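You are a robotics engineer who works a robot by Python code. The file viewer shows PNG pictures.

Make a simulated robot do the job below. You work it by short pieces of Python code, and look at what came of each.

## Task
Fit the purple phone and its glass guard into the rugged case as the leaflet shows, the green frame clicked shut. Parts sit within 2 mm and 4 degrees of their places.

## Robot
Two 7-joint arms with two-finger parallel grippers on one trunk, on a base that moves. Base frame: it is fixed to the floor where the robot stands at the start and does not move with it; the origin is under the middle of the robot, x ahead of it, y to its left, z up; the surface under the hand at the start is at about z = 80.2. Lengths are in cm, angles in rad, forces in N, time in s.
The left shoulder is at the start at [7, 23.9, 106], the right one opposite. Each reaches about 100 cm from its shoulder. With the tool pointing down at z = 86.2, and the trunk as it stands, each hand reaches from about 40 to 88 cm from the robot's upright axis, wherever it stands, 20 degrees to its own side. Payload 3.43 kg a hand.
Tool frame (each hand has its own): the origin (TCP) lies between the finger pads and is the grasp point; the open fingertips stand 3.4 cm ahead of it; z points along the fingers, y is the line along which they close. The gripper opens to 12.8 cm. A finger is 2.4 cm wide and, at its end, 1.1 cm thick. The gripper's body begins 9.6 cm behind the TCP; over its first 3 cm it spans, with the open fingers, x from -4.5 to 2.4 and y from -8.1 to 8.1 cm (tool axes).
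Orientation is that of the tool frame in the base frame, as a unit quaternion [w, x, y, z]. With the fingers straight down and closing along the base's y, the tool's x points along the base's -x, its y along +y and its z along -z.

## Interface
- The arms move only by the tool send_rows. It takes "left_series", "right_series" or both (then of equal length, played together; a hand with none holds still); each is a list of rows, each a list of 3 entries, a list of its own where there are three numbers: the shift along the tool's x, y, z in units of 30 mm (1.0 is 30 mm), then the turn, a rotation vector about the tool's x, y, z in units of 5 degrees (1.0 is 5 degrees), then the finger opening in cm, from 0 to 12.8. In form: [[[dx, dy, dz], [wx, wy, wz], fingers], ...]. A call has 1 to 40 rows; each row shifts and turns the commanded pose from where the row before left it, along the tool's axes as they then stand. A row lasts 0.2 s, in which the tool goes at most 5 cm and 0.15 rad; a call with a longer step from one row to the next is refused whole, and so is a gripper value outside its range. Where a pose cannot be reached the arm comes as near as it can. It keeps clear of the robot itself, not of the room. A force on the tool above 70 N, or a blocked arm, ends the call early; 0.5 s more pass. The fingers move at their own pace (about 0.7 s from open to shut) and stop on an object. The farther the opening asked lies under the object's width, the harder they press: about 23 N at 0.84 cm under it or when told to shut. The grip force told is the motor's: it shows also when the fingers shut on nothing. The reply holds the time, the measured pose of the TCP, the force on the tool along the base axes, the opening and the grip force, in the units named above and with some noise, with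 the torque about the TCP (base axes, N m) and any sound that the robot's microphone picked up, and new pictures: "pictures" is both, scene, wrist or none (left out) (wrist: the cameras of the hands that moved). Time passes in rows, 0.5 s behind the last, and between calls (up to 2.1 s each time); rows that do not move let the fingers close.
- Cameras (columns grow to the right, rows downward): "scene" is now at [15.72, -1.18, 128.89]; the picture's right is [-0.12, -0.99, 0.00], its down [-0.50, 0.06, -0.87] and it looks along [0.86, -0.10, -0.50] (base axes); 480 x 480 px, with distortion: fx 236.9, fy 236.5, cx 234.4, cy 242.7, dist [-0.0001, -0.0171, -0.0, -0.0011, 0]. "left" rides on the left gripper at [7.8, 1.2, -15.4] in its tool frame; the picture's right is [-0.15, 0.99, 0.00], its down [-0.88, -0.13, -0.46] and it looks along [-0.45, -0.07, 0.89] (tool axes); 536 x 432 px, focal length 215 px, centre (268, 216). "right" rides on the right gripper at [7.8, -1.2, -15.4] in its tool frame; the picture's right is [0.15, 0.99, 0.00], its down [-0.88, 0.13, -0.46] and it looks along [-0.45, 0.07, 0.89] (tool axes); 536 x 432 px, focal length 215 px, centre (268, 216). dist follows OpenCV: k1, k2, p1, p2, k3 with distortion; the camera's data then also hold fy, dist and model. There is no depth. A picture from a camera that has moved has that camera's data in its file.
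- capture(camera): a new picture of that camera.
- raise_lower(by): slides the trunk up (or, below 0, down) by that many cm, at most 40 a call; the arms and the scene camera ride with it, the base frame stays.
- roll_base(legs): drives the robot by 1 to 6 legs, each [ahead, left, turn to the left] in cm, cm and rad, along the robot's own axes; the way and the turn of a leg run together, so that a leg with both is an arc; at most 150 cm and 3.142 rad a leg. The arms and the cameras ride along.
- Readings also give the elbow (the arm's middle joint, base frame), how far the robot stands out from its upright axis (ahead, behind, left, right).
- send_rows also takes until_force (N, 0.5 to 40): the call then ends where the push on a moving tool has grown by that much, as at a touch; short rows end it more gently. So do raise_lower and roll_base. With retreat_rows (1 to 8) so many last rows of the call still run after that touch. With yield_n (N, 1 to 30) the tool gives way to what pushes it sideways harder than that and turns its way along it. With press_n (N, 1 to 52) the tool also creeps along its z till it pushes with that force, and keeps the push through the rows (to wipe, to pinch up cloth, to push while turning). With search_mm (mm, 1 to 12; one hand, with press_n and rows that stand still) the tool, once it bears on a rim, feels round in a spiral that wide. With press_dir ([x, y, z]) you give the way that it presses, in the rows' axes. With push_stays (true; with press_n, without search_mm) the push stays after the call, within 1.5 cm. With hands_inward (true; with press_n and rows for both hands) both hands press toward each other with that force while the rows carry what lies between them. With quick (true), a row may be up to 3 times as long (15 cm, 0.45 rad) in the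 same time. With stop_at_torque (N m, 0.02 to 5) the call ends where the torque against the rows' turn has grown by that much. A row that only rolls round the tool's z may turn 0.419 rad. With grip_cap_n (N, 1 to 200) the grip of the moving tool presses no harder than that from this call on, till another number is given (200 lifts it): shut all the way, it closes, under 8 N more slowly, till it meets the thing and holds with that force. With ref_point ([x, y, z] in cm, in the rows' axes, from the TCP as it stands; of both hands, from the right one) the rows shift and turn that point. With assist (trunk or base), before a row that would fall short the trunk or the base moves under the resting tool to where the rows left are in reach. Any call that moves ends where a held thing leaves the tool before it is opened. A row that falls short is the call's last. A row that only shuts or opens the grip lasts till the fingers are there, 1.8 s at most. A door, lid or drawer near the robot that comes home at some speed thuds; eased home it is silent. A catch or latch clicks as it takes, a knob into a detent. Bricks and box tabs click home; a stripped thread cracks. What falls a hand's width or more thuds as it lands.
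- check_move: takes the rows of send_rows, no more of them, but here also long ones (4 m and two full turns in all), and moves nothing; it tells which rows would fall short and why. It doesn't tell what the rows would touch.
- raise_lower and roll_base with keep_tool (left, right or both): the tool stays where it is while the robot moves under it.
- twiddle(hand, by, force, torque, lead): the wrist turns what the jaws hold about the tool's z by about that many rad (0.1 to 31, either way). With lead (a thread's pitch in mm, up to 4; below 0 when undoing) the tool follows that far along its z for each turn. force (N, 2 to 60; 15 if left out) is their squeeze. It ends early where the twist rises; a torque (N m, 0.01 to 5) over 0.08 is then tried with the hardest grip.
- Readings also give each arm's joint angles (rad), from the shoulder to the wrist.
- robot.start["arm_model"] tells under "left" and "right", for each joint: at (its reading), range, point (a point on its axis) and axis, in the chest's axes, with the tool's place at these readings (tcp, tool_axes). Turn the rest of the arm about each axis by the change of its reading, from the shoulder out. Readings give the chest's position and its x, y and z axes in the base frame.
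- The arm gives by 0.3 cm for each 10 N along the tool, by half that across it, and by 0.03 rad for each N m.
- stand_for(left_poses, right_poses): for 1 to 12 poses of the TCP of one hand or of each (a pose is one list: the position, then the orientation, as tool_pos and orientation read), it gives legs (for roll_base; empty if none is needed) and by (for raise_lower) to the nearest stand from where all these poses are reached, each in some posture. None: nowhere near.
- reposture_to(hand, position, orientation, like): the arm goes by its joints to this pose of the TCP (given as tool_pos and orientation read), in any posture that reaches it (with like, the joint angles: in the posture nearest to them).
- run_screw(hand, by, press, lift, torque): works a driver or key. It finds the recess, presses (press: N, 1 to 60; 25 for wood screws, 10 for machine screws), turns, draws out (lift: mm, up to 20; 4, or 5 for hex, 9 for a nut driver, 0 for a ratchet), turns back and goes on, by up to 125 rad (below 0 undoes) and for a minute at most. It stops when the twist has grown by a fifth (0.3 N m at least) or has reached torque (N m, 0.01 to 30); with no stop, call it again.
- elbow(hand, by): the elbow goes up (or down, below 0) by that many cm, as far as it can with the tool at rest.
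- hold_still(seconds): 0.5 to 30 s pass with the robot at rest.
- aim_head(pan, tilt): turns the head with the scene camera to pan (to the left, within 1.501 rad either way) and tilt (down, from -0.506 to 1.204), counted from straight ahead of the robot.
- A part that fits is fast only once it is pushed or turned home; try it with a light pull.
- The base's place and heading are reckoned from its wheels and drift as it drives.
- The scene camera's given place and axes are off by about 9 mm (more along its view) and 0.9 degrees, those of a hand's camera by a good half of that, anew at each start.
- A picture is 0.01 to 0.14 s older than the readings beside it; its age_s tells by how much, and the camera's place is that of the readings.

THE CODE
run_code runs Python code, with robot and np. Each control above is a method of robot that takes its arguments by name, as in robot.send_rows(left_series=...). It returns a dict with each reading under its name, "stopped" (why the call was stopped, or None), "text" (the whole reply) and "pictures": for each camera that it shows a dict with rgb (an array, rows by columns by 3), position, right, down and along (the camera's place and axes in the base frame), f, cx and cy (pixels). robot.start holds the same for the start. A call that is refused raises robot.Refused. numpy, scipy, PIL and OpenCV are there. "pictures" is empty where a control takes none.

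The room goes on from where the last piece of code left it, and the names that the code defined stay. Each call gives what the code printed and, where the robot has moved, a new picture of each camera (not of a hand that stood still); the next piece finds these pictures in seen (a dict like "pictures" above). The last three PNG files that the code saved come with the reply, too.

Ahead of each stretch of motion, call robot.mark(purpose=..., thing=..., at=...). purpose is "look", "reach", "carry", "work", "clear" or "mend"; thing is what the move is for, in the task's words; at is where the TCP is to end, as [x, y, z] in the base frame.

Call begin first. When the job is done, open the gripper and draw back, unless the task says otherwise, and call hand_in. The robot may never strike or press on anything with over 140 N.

Request:
begin()

```text
The code runs in /workdir/runs/start0.
clock: 0.0
left_tool_pos: [69.59, 28.25, 104.19]
left_orientation: [0.0, 0.001, 1.0, 0.001]
left_ft_force: [0.4, 0.5, 0.4]
left_moment: [-0.01, 0.01, 0.0]
left_width: 12.79
left_finger_force: 0.1
left_joint angles: [1.751, 0.588, -1.251, 1.251, 1.585, -2.012, 0.691]
left_elbow: [43.5, 45.09, 113.57]
right_tool_pos: [63.22, -24.42, 100.53]
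right_orientation: [-0.001, 0.0, 1.0, 0.0]
right_ft_force: [0.0, 0.0, 1.0]
right_moment: [-0.01, 0.01, -0.03]
right_width: 12.8
right_finger_force: 0.1
right_joint angles: [1.644, 0.651, -1.169, 1.587, -1.503, 2.012, -2.178]
right_elbow: [42.64, -47.59, 109.88]
trunk travel left (down, up): [-54.0, 40.0]
robot x, y, heading: [0.19, 0.17, -0.001]
stands out: [75.5, 29.9, 53.5, 56.0]
chest position: [0.47, -0.05, 105.99]
chest axes: [[1.0, 0.0, -0.0048], [0.0, 1.0, 0.0], [0.0048, 0.0, 1.0]]
head pan, tilt: [-0.117, 0.518]
at 0 s; pictures: scene, right, left
```

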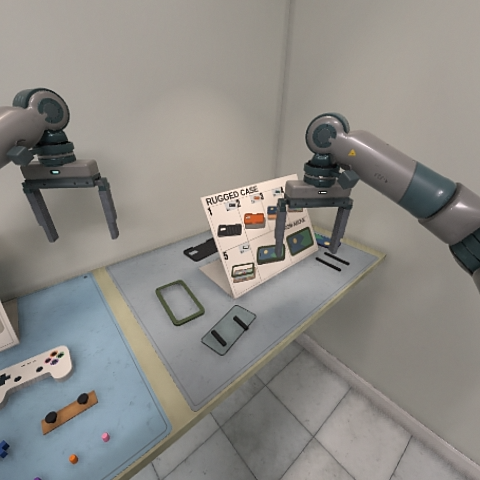

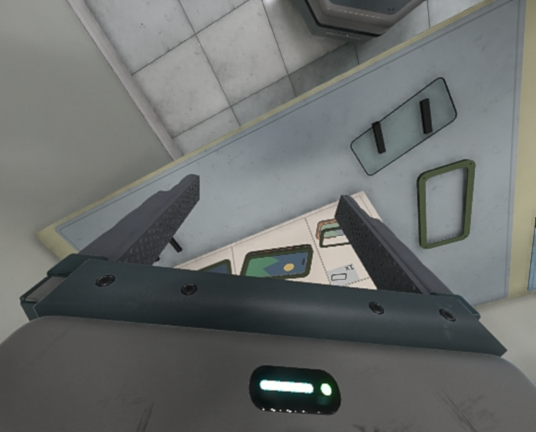

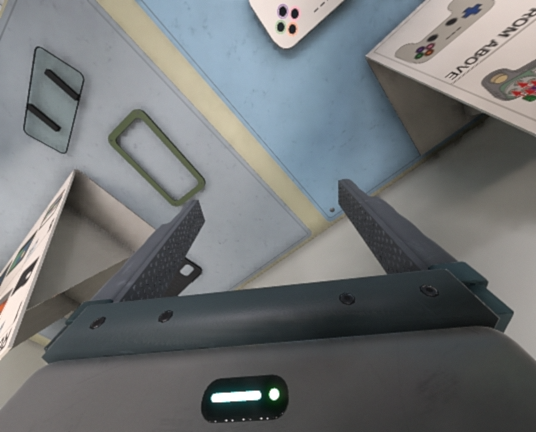

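```python
from PIL import Image
import cv2
print(robot.start.keys())
for k,v in robot.start['pictures'].items():
    print(k, {a:(b if a!='rgb' else b.shape) for a,b in v.items()})
print(robot.start['arm_model'])
def up(p,name,box=None,s=3):
    im=Image.fromarray(p['rgb'])
    if box: im=im.crop(box)
    im=im.resize((int(im.width*s),int(im.height*s)),Image.LANCZOS); im.save(name)
P=robot.start['pictures']
up(P['scene'],'a.png',(140,160,400,370),5)
up(P['scene'],'b.png',None,2.5)
```

```text
dict_keys(['stopped', 'text', 'clock', 'left_tool_pos', 'left_orientation', 'left_ft_force', 'left_moment', 'left_width', 'left_finger_force', 'left_joint angles', 'left_elbow', 'right_tool_pos', 'right_orientation', 'right_ft_force', 'right_moment', 'right_width', 'right_finger_force', 'right_joint angles', 'right_elbow', 'trunk travel left (down, up)', 'robot x, y, heading', 'stands out', 'chest position', 'chest axes', 'head pan, tilt', 'pictures', 'arm_model'])
scene {'position': array([ 15.72,  -1.18, 128.89]), 'right': array([-1.161e-01, -9.932e-01,  6.000e-04]), 'down': array([-0.4956,  0.0575, -0.8666]), 'along': array([ 0.8607, -0.1009, -0.4989]), 'f': 236.9, 'cx': 234.4, 'cy': 242.7, 'fy': 236.5, 'dist': array([-0.0001, -0.0171, -0.    , -0.0011,  0.    ]), 'model': 'radial', 'age_s': 0.112, 'rgb': (480, 480, 3)}
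right {'position': array([ 55.62, -25.59, 115.96]), 'right': array([-1.463e-01,  9.892e-01,  7.000e-04]), 'down': array([0.8808, 0.1299, 0.4552]), 'along': array([ 0.4502,  0.0673, -0.8903]), 'f': 215.1, 'cx': 268.0, 'cy': 216.0, 'age_s': 0.11, 'rgb': (432, 536, 3)}
left {'position': array([ 61.75,  29.42, 119.61]), 'right': array([0.1475, 0.9891, 0.002 ]), 'down': array([ 0.8812, -0.1323,  0.4539]), 'along': array([ 0.4491, -0.0652, -0.8911]), 'f': 215.1, 'cx': 268.0, 'cy': 216.0, 'age_s': 0.108, 'rgb': (432, 536, 3)}
{'left': {'at': [1.75091, 0.58835, -1.25053, 1.25192, 1.58441, -2.01306, 0.69045], 'range': [[-1.15192, 2.96706], [-0.40143, 2.56563], [-2.56563, 2.56563], [0.03491, 2.51327], [-2.86234, 2.86234], [-2.00713, 2.00713], [-3.00197, 3.00197]], 'point': [[6.49, 16.33, 0.07], [6.49, 23.94, 0.07], [17.0, 31.08, 2.03], [43.02, 45.14, 7.95], [52.55, 41.47, 12.68], [68.42, 28.29, 22.61], [68.46, 28.29, 17.11]], 'axis': [[0.0, -1.0, 0.0], [-0.1839, 0.0, 0.983], [-0.8177, -0.5549, -0.153], [0.3462, -0.2619, -0.9009], [-0.693, 0.5758, -0.4338], [-0.637, -0.7709, -0.0056], [-0.0085, -0.0002, 1.0]], 'slides': [False, False, False, False, False, False, False], 'tcp': [68.62, 28.29, -0.99], 'tool_axes': [[-1.0, 0.0001, -0.0085], [0.0001, 1.0, 0.0002], [0.0085, 0.0002, -1.0]]}, 'right': {'at': [1.6434, 0.65031, -1.16972, 1.58738, -1.50255, 2.01202, -2.17817], 'range': [[-1.15192, 2.96706], [-0.40143, 2.56563], [-2.56563, 2.56563], [0.03491, 2.51327], [-2.86234, 2.86234], [-2.00713, 2.00713], [-3.00197, 3.00197]], 'point': [[6.49, -16.33, 0.07], [6.49, -23.94, 0.07], [16.69, -31.73, 0.86], [42.2, -47.49, 4.12], [50.34, -41.43, 8.99], [62.06, -24.43, 18.86], [62.11, -24.43, 13.36]], 'axis': [[0.0, -1.0, 0.0], [0.0774, 0.0, -0.997], [0.7935, -0.6054, 0.0616], [-0.3069, -0.3108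, 0.8996], [0.5123, 0.7426, 0.4314], [-0.8212, 0.5706, -0.0072], [0.0087, -0.0002, -1.0]], 'slides': [False, False, False, False, False, False, False], 'tcp': [62.27, -24.43, -4.74], 'tool_axes': [[-1.0, -0.0001, -0.0087], [-0.0001, 1.0, -0.0002], [0.0087, -0.0002, -1.0]]}}
at 0 s; pictures: a.png, b.png
```

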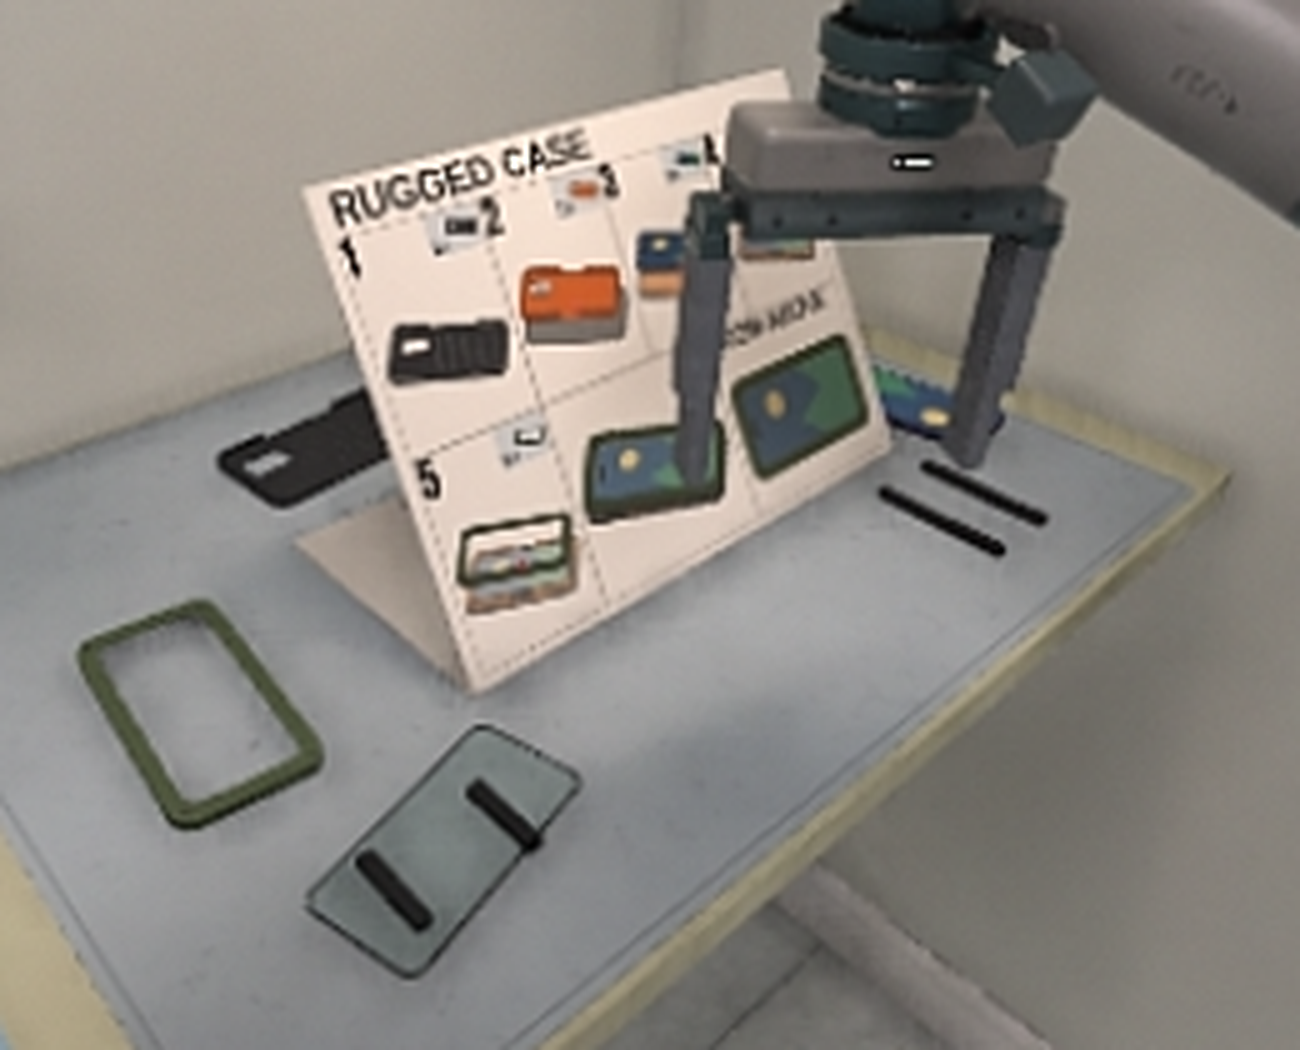

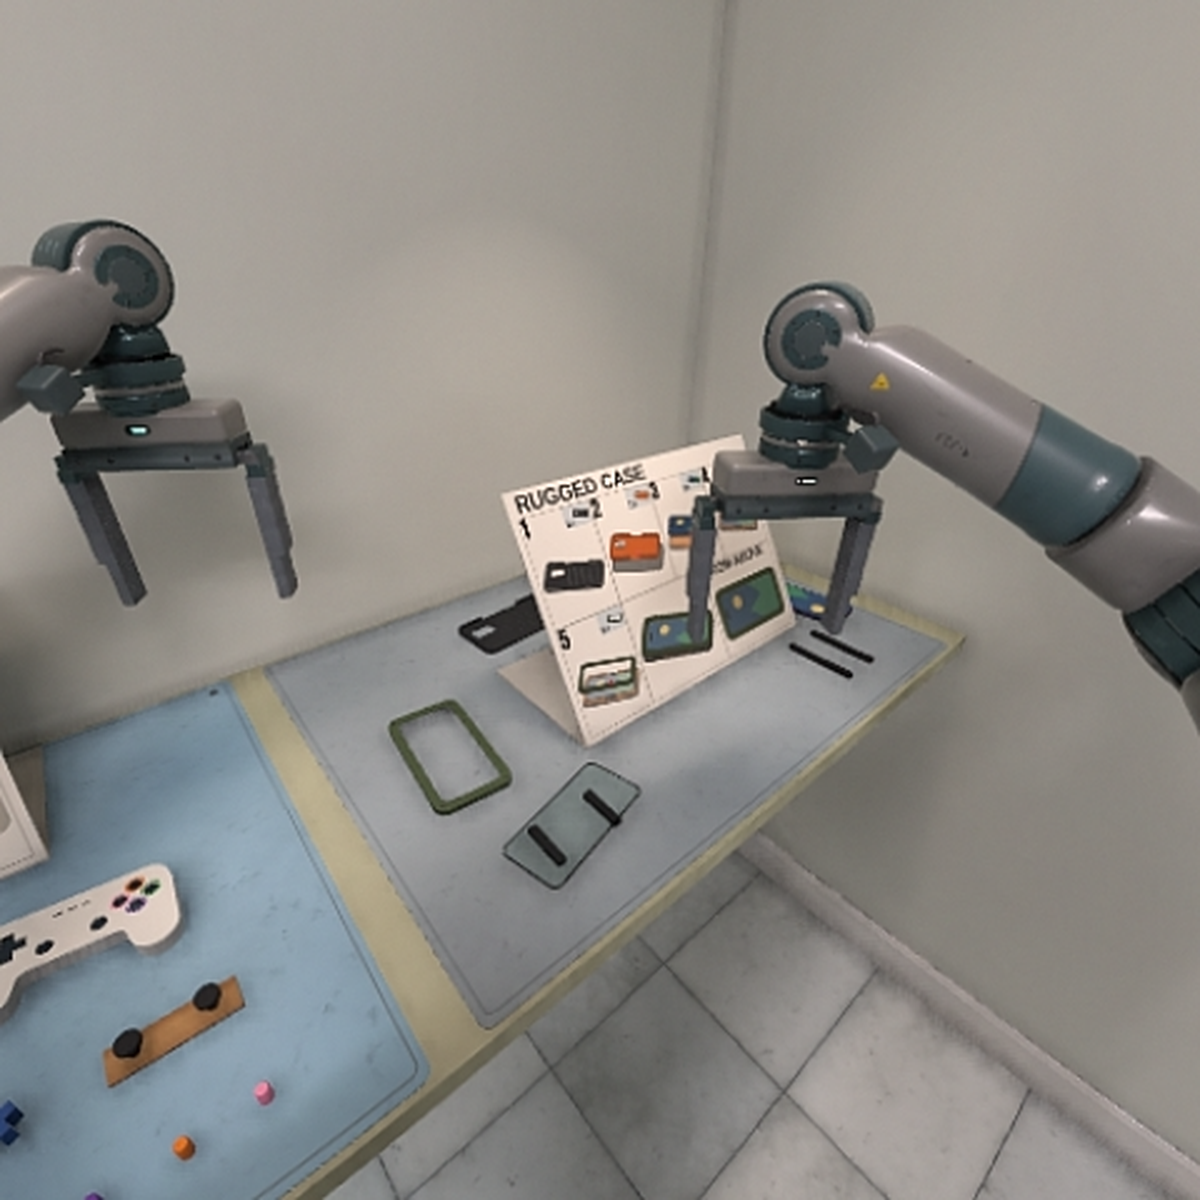

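```python
def ray(p,u,v):
    fx=p['f']; fy=p.get('fy',fx)
    if 'dist' in p and p['dist'] is not None:
        K=np.array([[fx,0,p['cx']],[0,fy,p['cy']],[0,0,1.]])
        x,y=cv2.undistortPoints(np.array([[[u,v]]],float),K,np.array(p['dist'],float))[0,0]
    else:
        x=(u-p['cx'])/fx; y=(v-p['cy'])/fy
    d=x*np.array(p['right'])+y*np.array(p['down'])+np.array(p['along'])
    return np.array(p['position'],float), d/np.linalg.norm(d)
def hit(p,u,v,z=80.2):
    o,d=ray(p,u,v); return o+d*(z-o[2])/d[2]
def proj(p,X):
    X=np.asarray(X,float); D=X-np.array(p['position'])
    z=D@np.array(p['along']); x=D@np.array(p['right'])/z; y=D@np.array(p['down'])/z
    if 'dist' in p and p['dist'] is not None:
        k1,k2,p1,p2,k3=p['dist']; r2=x*x+y*y; r2c=np.minimum(r2,3)
        k=1+k1*r2c+k2*r2c**2+k3*r2c**3
        x,y=x*k+2*p1*x*y+p2*(r2c+2*x*x), y*k+p1*(r2c+2*y*y)+2*p2*x*y
    u=p['f']*x+p['cx']; v=p.get('fy',p['f'])*y+p['cy']
    u=np.where(z>0,u,-1e4)
    return np.stack([u,v],-1)
def ortho(p,name,xr,yr,z=80.2,s=10,grid=5):
    xs=np.arange(xr[1],xr[0],-1/s); ys=np.arange(yr[1],yr[0],-1/s)
    Y,X=np.meshgrid(ys,xs)
    uv=proj(p,np.stack([X,Y,np.full_like(X,z)],-1)).astype(np.float32)
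    im=cv2.remap(p['rgb'],uv[...,0],uv[...,1],cv2.INTER_CUBIC)
    im=np.ascontiguousarray(im)
    if grid:
        ov=im.copy()
        for x in np.arange(np.ceil(xr[0]/grid)*grid,xr[1],grid):
            r=int(round((xr[1]-x)*s)); cv2.line(ov,(0,r),(im.shape[1],r),(255,255,0),1); cv2.putText(im,'%g'%x,(2,r-2),0,0.4,(255,0,0),1);cv2.putText(ov,'%g'%x,(2,r-2),0,0.4,(255,0,0),1)
        for y in np.arange(np.ceil(yr[0]/grid)*grid,yr[1],grid):
            c=int(round((yr[1]-y)*s)); cv2.line(ov,(c,0),(c,im.shape[0]),(255,255,0),1); cv2.putText(im,'%g'%y,(c+2,12),0,0.4,(255,0,0),1);cv2.putText(ov,'%g'%y,(c+2,12),0,0.4,(255,0,0),1)
        im=cv2.addWeighted(im,0.75,ov,0.25,0)
    if name: Image.fromarray(im).save(name)
    return im
ortho(P['scene'],'a.png',(15,135),(-75,55),s=8,grid=10)
ortho(P['left'],'b.png',(15,135),(-75,55),s=8,grid=10)
ortho(P['right'],'c.png',(15,135),(-75,55),s=8,grid=10)
```

```text
at 0 s; pictures: a.png, b.png, c.png
```

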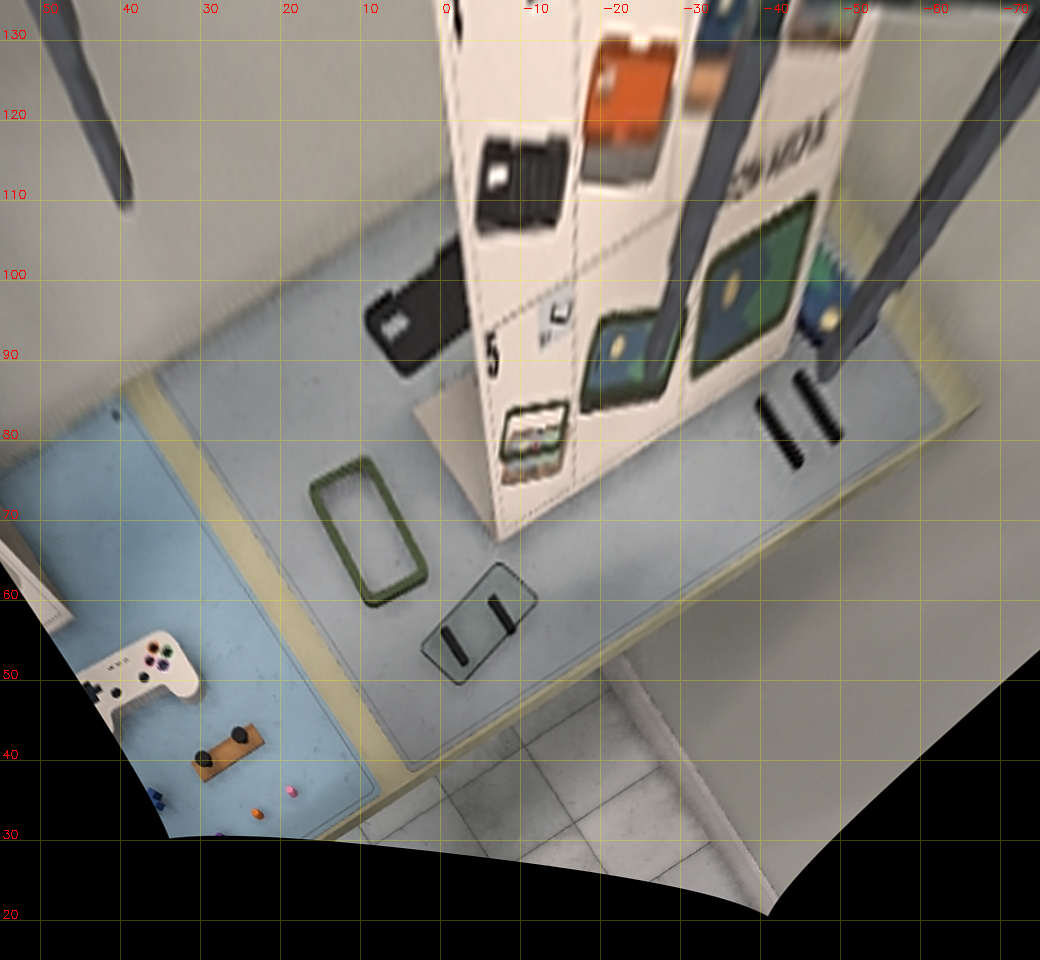

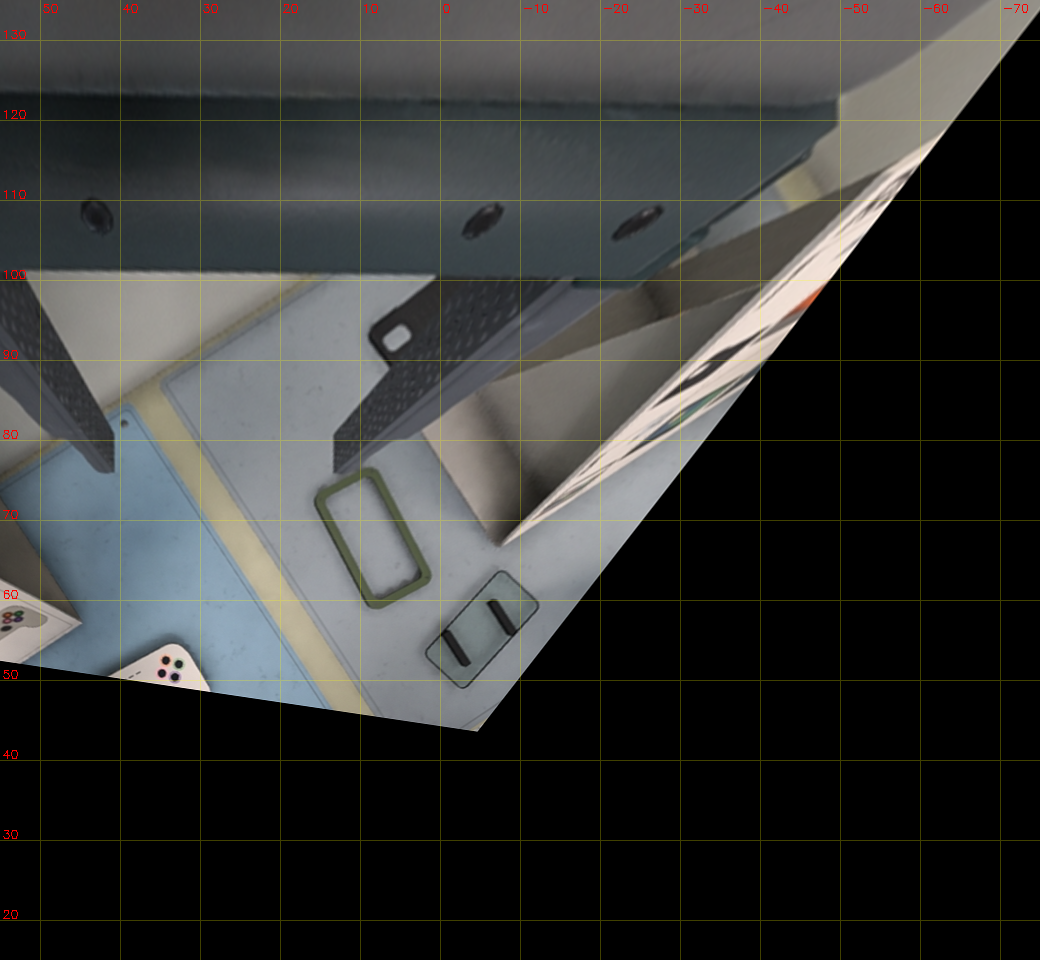

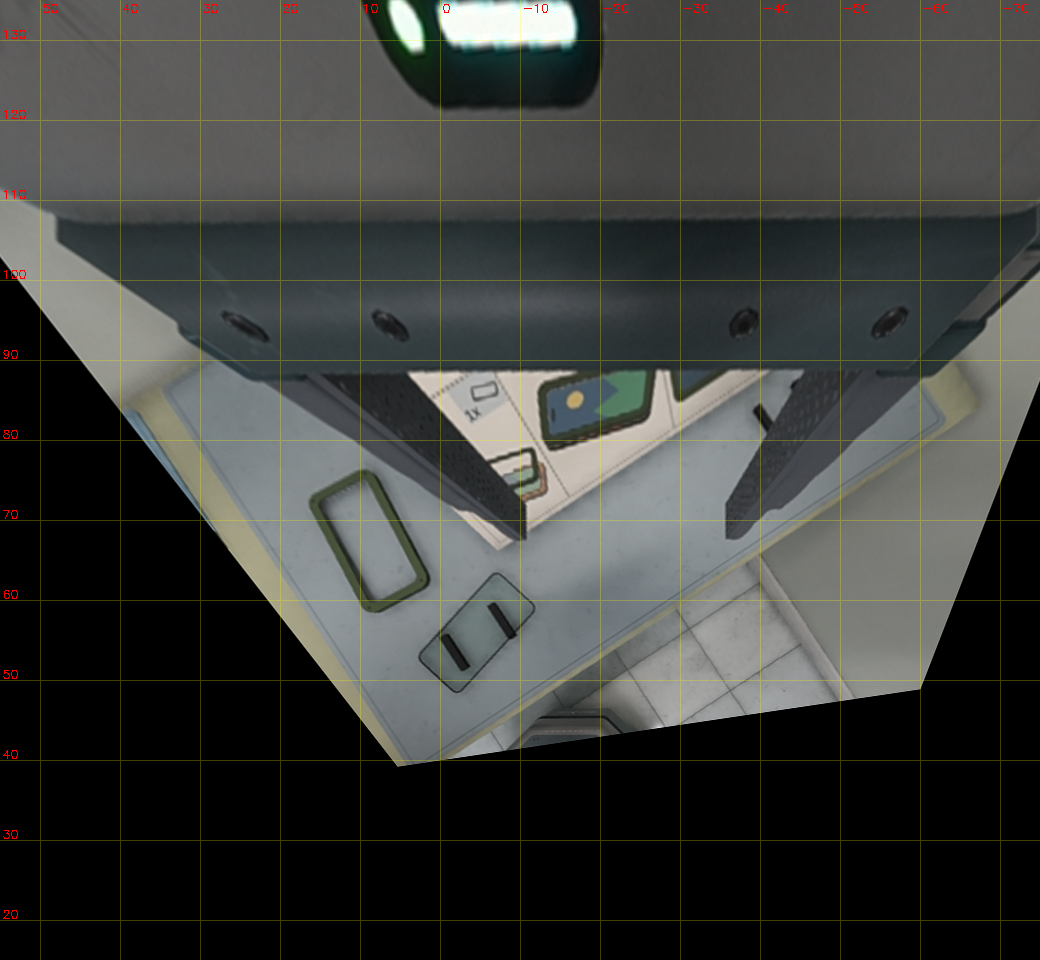

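```python
S=P['scene']
a=hit(S,385,255.5); b=hit(S,140,470)
print(a,b)
a2=hit(P['right'],38,233); b2=hit(P['right'],480,0); print(a2,b2)
for A,B in((a,b),(a2,b2)):
    d=B-A; print(np.arctan2(d[1],d[0])-np.pi/2)
H=0.57
N=np.array([np.cos(H),np.sin(H),0]); T=np.array([-np.sin(H),np.cos(H),0]); Z=np.array([0,0,1.])
def nt(X): return np.round(np.array([X@N,X@T,X[2]]),2)
print(nt(a),nt(b),nt(a2),nt(b2))
print('wall right floor',nt(hit(S,300,345,0)),nt(hit(S,470,476,0)),nt(hit(P['right'],180,157,0)),nt(hit(P['right'],80,0,0)))
def tri(obs):
    A=np.zeros((3,3));bb=np.zeros(3)
    for p,u,v in obs:
        o,d=ray(p,u,v); M=np.eye(3)-np.outer(d,d); A+=M; bb+=M@o
    X=np.linalg.solve(A,bb)
    return X
print('leaflet bottom',nt(hit(S,140+474/5,160+694/5)),nt(hit(S,140+890/5,160+452/5)),'back',nt(hit(S,140+294/5,160+541/5)))
for (u,v),t in (((140+303/5,160+189/5),-42.6),((140+783/5,160+69/5),-85.5)):
    o,d=ray(S,u,v); s=(t-o@T)/(d@T); print('top',nt(o+s*d))
print('base',nt(hit(P['right'],330,38,20)),hit(P['right'],330,38,20),hit(P['right'],385,35,20),hit(P['right'],305,25,20))
print('back edge',nt(hit(S,100,267)),nt(hit(S,205,232)))
up(P['right'],'a.png',None,2.3); up(P['left'],'b.png',None,2.3)
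```

```text
[ 83.50285552 -66.53429444  80.2       ] [30.9151587  11.75260391 80.2       ]
[ 83.9013093  -66.58109445  80.2       ] [40.25940886 -1.37850477 80.2       ]
0.5915001408018083
0.5898426066586127
[  34.4  -101.08   80.2 ] [32.37 -6.79 80.2 ] [  34.71 -101.33   80.2 ] [ 33.15 -22.89  80.2 ]
wall right floor [  60.78 -101.96    0.  ] [ -28.34 -103.76    0.  ] [  35.84 -103.97    0.  ] [ -32.24 -104.52    0.  ]
leaflet bottom [ 52.51 -42.36  80.2 ] [ 52.67 -84.55  80.2 ] back [ 72.08 -42.29  80.2 ]
top [ 67.94 -42.6  106.69]
top [ 68.04 -85.5  106.75]
base [ 22.57 -22.82  20.  ] [31.31532364 -7.03637555 20.        ] [27.68710758 11.80416466 20.        ] [ 29.14754043 -16.53730286  20.        ]
back edge [ 94.53 -15.94  80.2 ] [ 93.74 -59.01  80.2 ]
at 0 s; pictures: a.png, b.png
```

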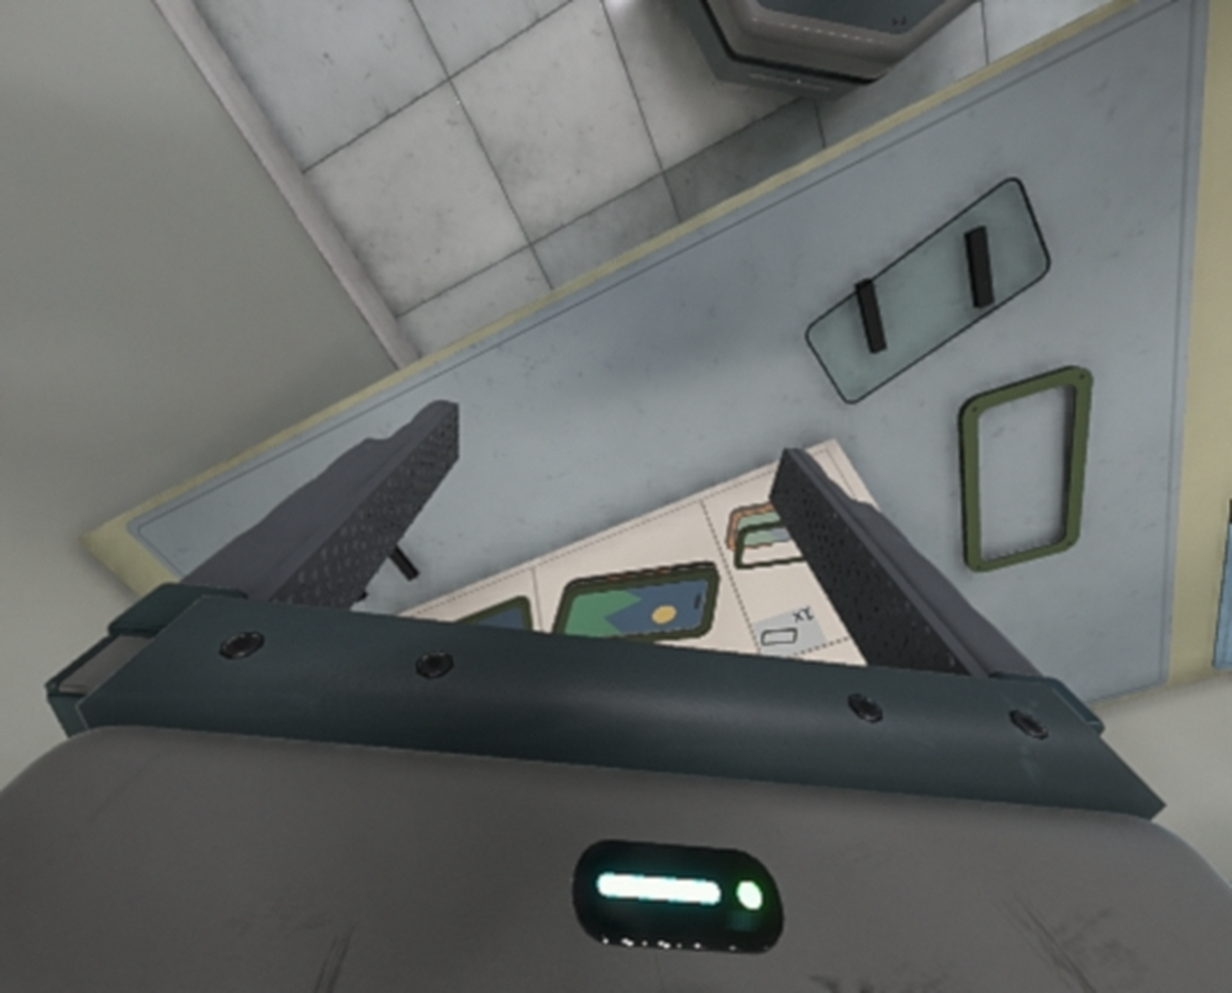

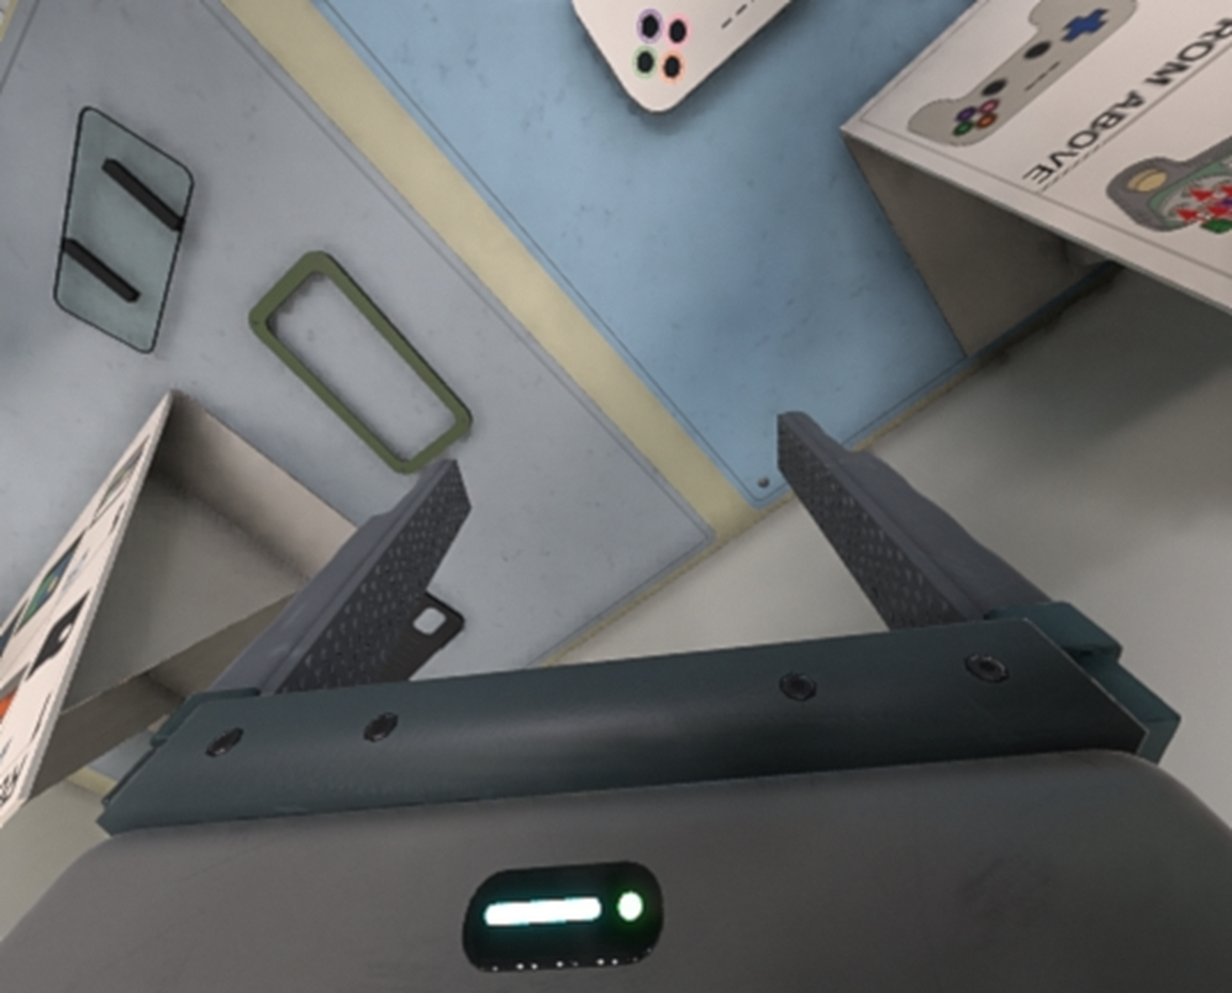

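```python
H=0.59
N=np.array([np.cos(H),np.sin(H),0]); T=np.array([-np.sin(H),np.cos(H),0])
robot.mark(purpose="look",thing="case parts behind the leaflet",at=[63.2,-24.4,125.5])
r=robot.raise_lower(by=25)
print(r['text'])
```

```text
clock: 3.8
left_tool_pos: [69.77, 28.28, 129.18]
left_orientation: [-0.001, 0.001, 1.0, 0.001]
left_ft_force: [-0.7, 0.9, -0.2]
left_moment: [0.0, -0.04, 0.0]
left_width: 12.79
left_finger_force: 0.0
left_joint angles: [1.751, 0.588, -1.25, 1.251, 1.585, -2.014, 0.691]
left_elbow: [43.79, 45.07, 138.61]
right_tool_pos: [63.4, -24.32, 125.5]
right_orientation: [-0.001, 0.0, 1.0, 0.0]
right_ft_force: [0.2, 0.2, -0.2]
right_moment: [0.0, 0.01, 0.0]
right_width: 12.8
right_finger_force: 0.1
right_joint angles: [1.644, 0.651, -1.169, 1.59, -1.501, 2.012, -2.176]
right_elbow: [42.71, -47.4, 135.2]
trunk travel left (down, up): [-79.0, 15.0]
robot x, y, heading: [0.19, 0.17, -0.001]
stands out: [75.6, 29.9, 53.5, 56.0]
chest position: [0.75, 0.0, 130.77]
chest axes: [[1.0, 0.0, -0.0051], [0.0, 1.0, -0.0001], [0.0051, 0.0001, 1.0]]
head pan, tilt: [-0.117, 0.518]
at 4 s; pictures: scene, right, left
```

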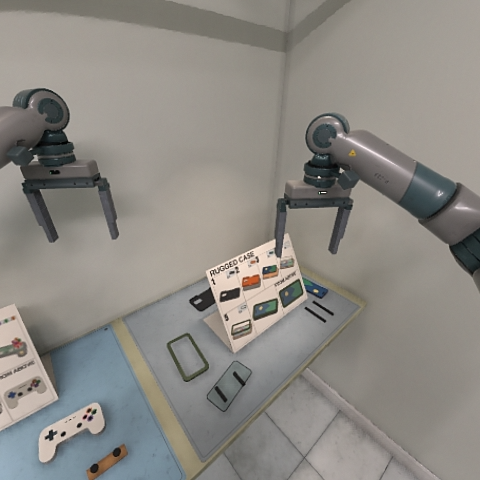

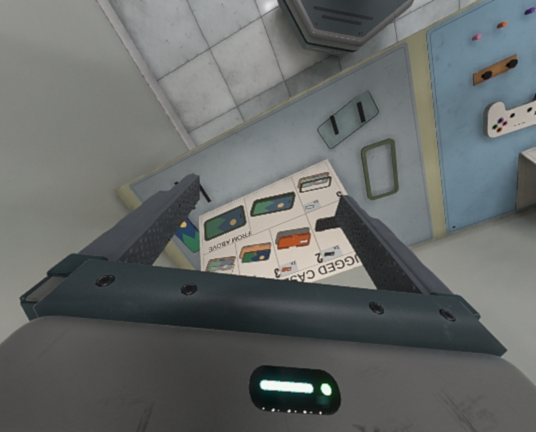

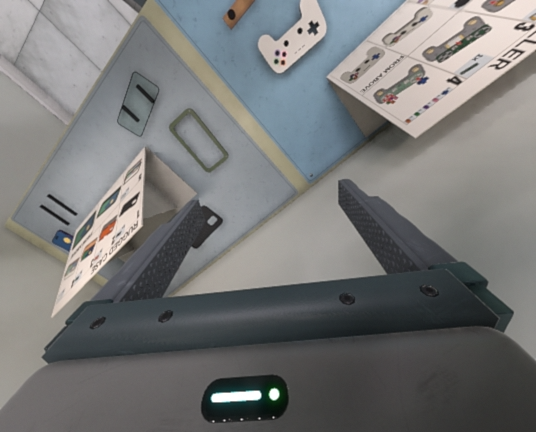

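```python
def cap(cam,n=1):
    ps=[]
    for i in range(n):
        r=robot.capture(camera=cam); ps.append(r['pictures'][cam])
    p=dict(ps[-1]); p['rgb']=np.mean([q['rgb'].astype(float) for q in ps],0).round().astype(np.uint8)
    for k in('position','right','down','along'): p[k]=np.mean([q[k] for q in ps],0)
    return p
P1={c:cap(c,4) for c in('scene','left','right')}
def W(n,t,z): return n*N+t*T+z*Z
def plane(p,o,ex,ey,w,h,s):
    X,Y=np.meshgrid(np.arange(0,w,1/s),np.arange(0,h,1/s))
    uv=proj(p,o+X[...,None]*ex+Y[...,None]*ey).astype(np.float32)
    return cv2.remap(p['rgb'],uv[...,0],uv[...,1],cv2.INTER_CUBIC)
print(nt(hit(S,140+474/5,160+694/5)),nt(hit(S,140+890/5,160+452/5)))
top=W(66.8,-43,106.7); bot=W(51.3,-43,80.2); ey=(bot-top)/np.linalg.norm(bot-top)
Image.fromarray(plane(P1['right'],top+2*T-2*ey,-T,ey,47,35,26)).save('a.png')
def orthoT(p,name,nr,tr,z=80.2,s=10,grid=5):
    im=np.ascontiguousarray(plane(p,W(nr[1],tr[1],z),-T,-N,tr[1]-tr[0],nr[1]-nr[0],s))
    if grid:
        ov=im.copy()
        for x in np.arange(np.ceil(nr[0]/grid)*grid,nr[1],grid):
            r=int(round((nr[1]-x)*s)); cv2.line(ov,(0,r),(im.shape[1],r),(255,255,0),1)
            for q in(im,ov): cv2.putText(q,'%g'%x,(2,r-2),0,0.4,(255,0,0),1)
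        for y in np.arange(np.ceil(tr[0]/grid)*grid,tr[1],grid):
            c=int(round((tr[1]-y)*s)); cv2.line(ov,(c,0),(c,im.shape[0]),(255,255,0),1)
            for q in(im,ov): cv2.putText(q,'%g'%y,(c+2,12),0,0.4,(255,0,0),1)
        im=cv2.addWeighted(im,0.8,ov,0.2,0)
    if name: Image.fromarray(im).save(name)
    return im
up(P1['left'],'b.png',(0,130,260,330),5)
up(P1['scene'],'c.png',(180,220,380,370),6)
```

```text
[ 51.65 -43.41  80.2 ] [ 50.97 -85.59  80.2 ]
at 4 s; pictures: a.png, b.png, c.png
```

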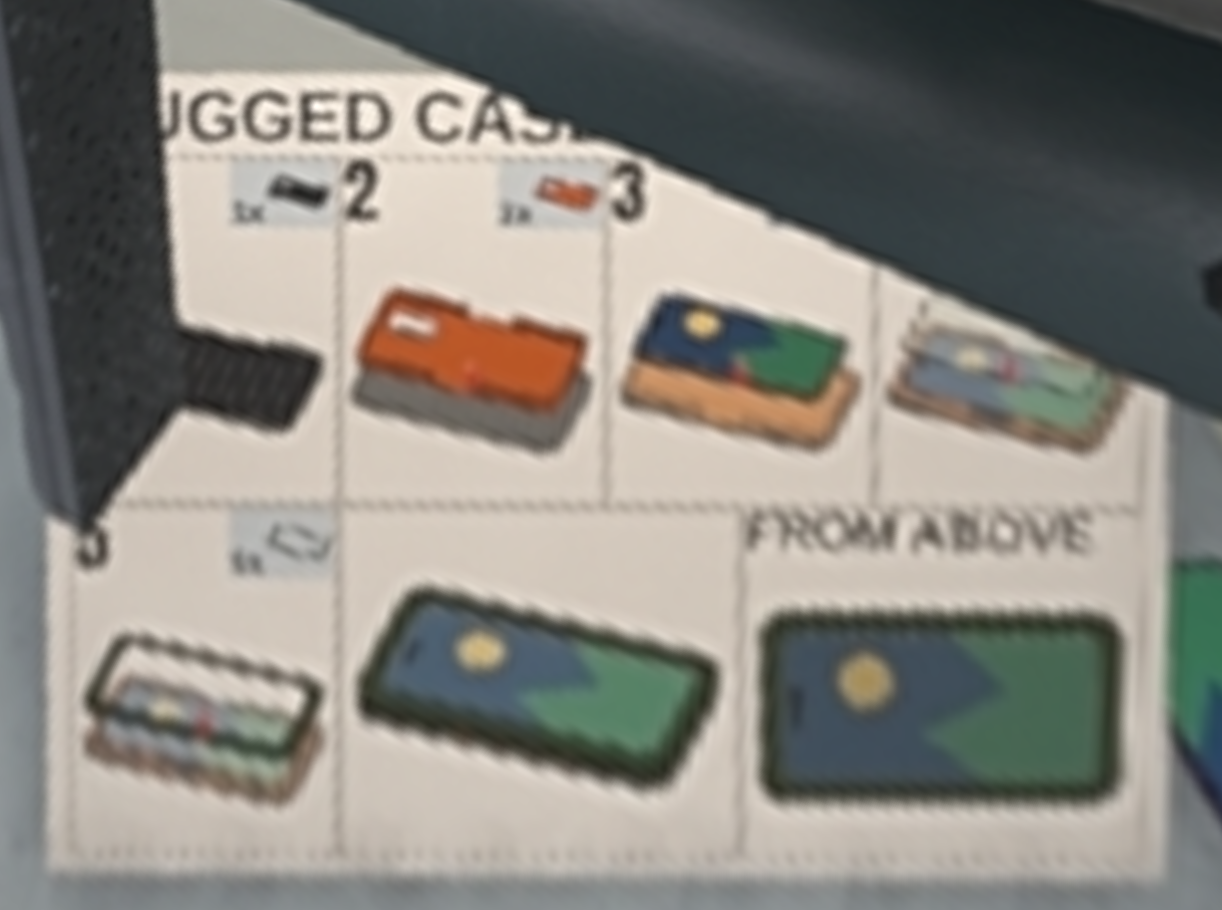

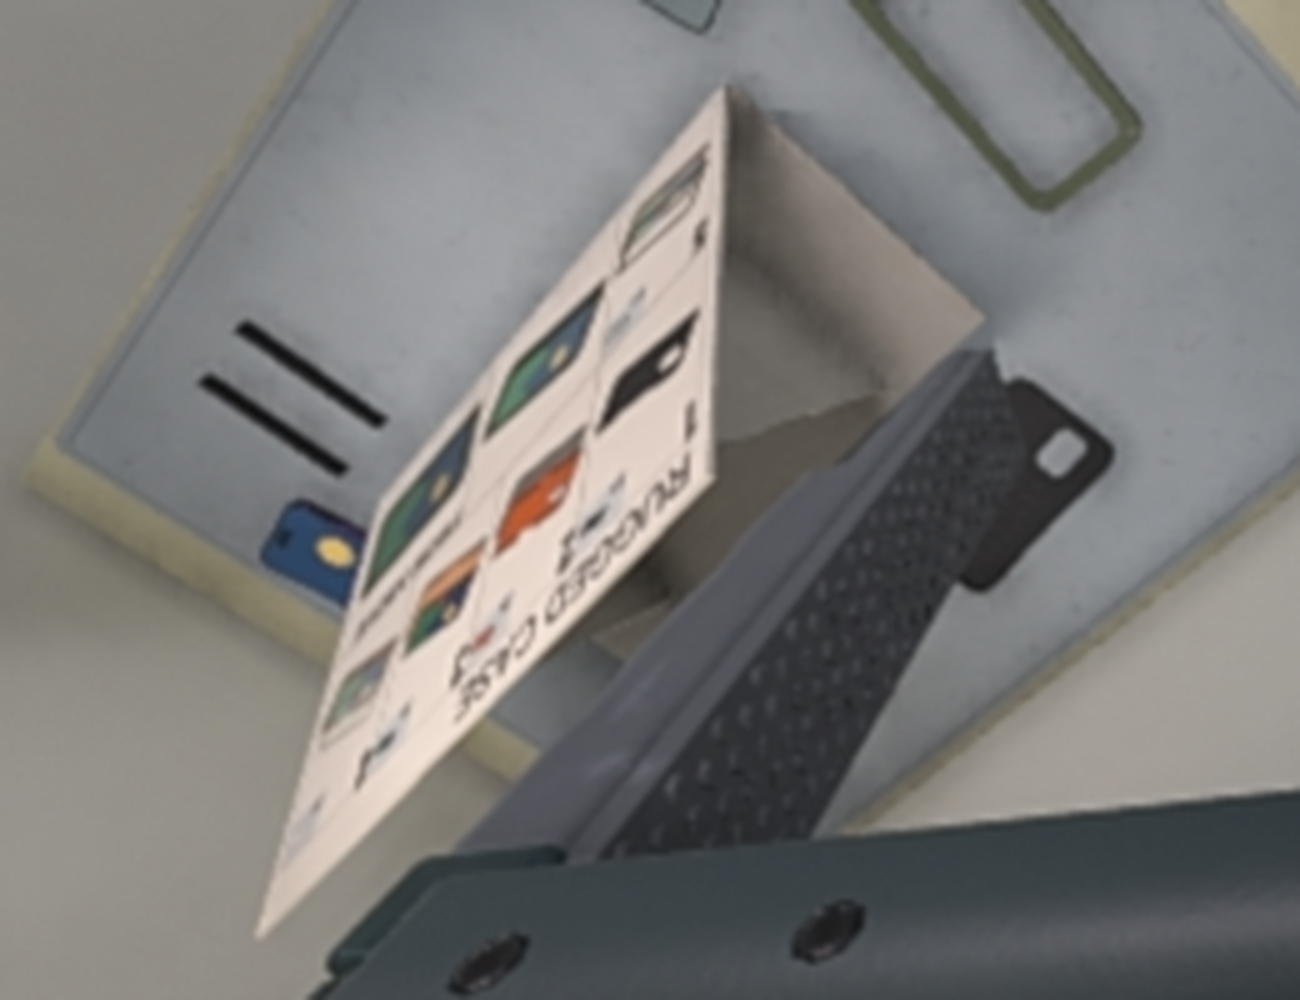

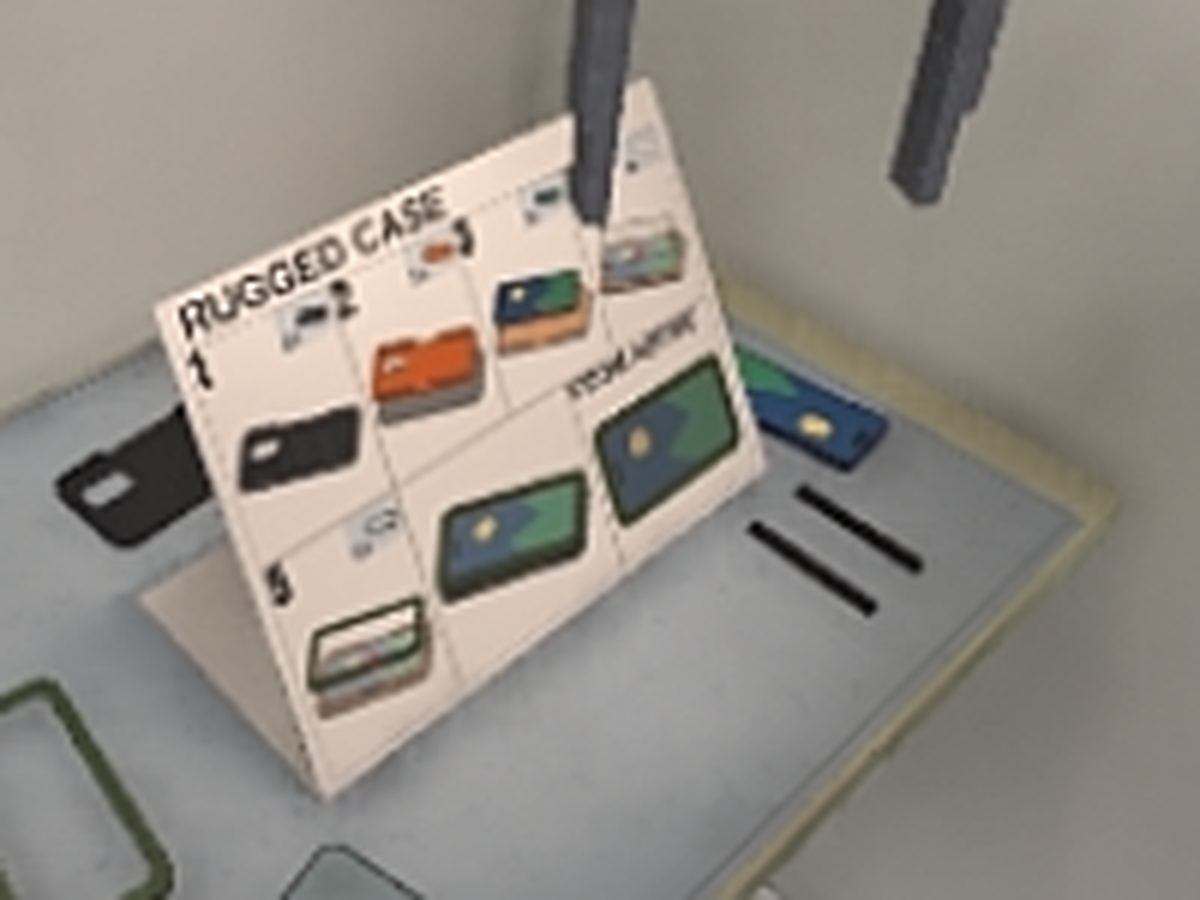

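```python
a=orthoT(P1['scene'],None,(28,98),(-110,-10),s=9,grid=5)
b=orthoT(P1['right'],None,(28,98),(-110,-10),s=9,grid=5)
Image.fromarray(np.vstack([a,b])).save('a.png')
up(P1['right'],'b.png',(60,0,440,280),3.5)
up(P1['scene'],'c.png',(240,0,480,480),2.6)
S1=P1['scene']
for (p,u,v) in((S1,287,50),(S1,280,160),(S,291,5),(S,279,160)):
    o,d=ray(p,u,v)
    print([nt(o+d*(t-o@T)/(d@T)) for t in(-103,-105)])
```

```text
[array([  89.48, -103.  ,  173.71]), array([  91.13, -105.  ,  174.13])]
[array([  88.08, -103.  ,  131.6 ]), array([  89.7 , -105.  ,  131.12])]
[array([  89.13, -103.  ,  162.67]), array([  90.78, -105.  ,  163.39])]
[array([  88.63, -103.  ,  106.64]), array([  90.26, -105.  ,  106.16])]
at 4 s; pictures: a.png, b.png, c.png
```

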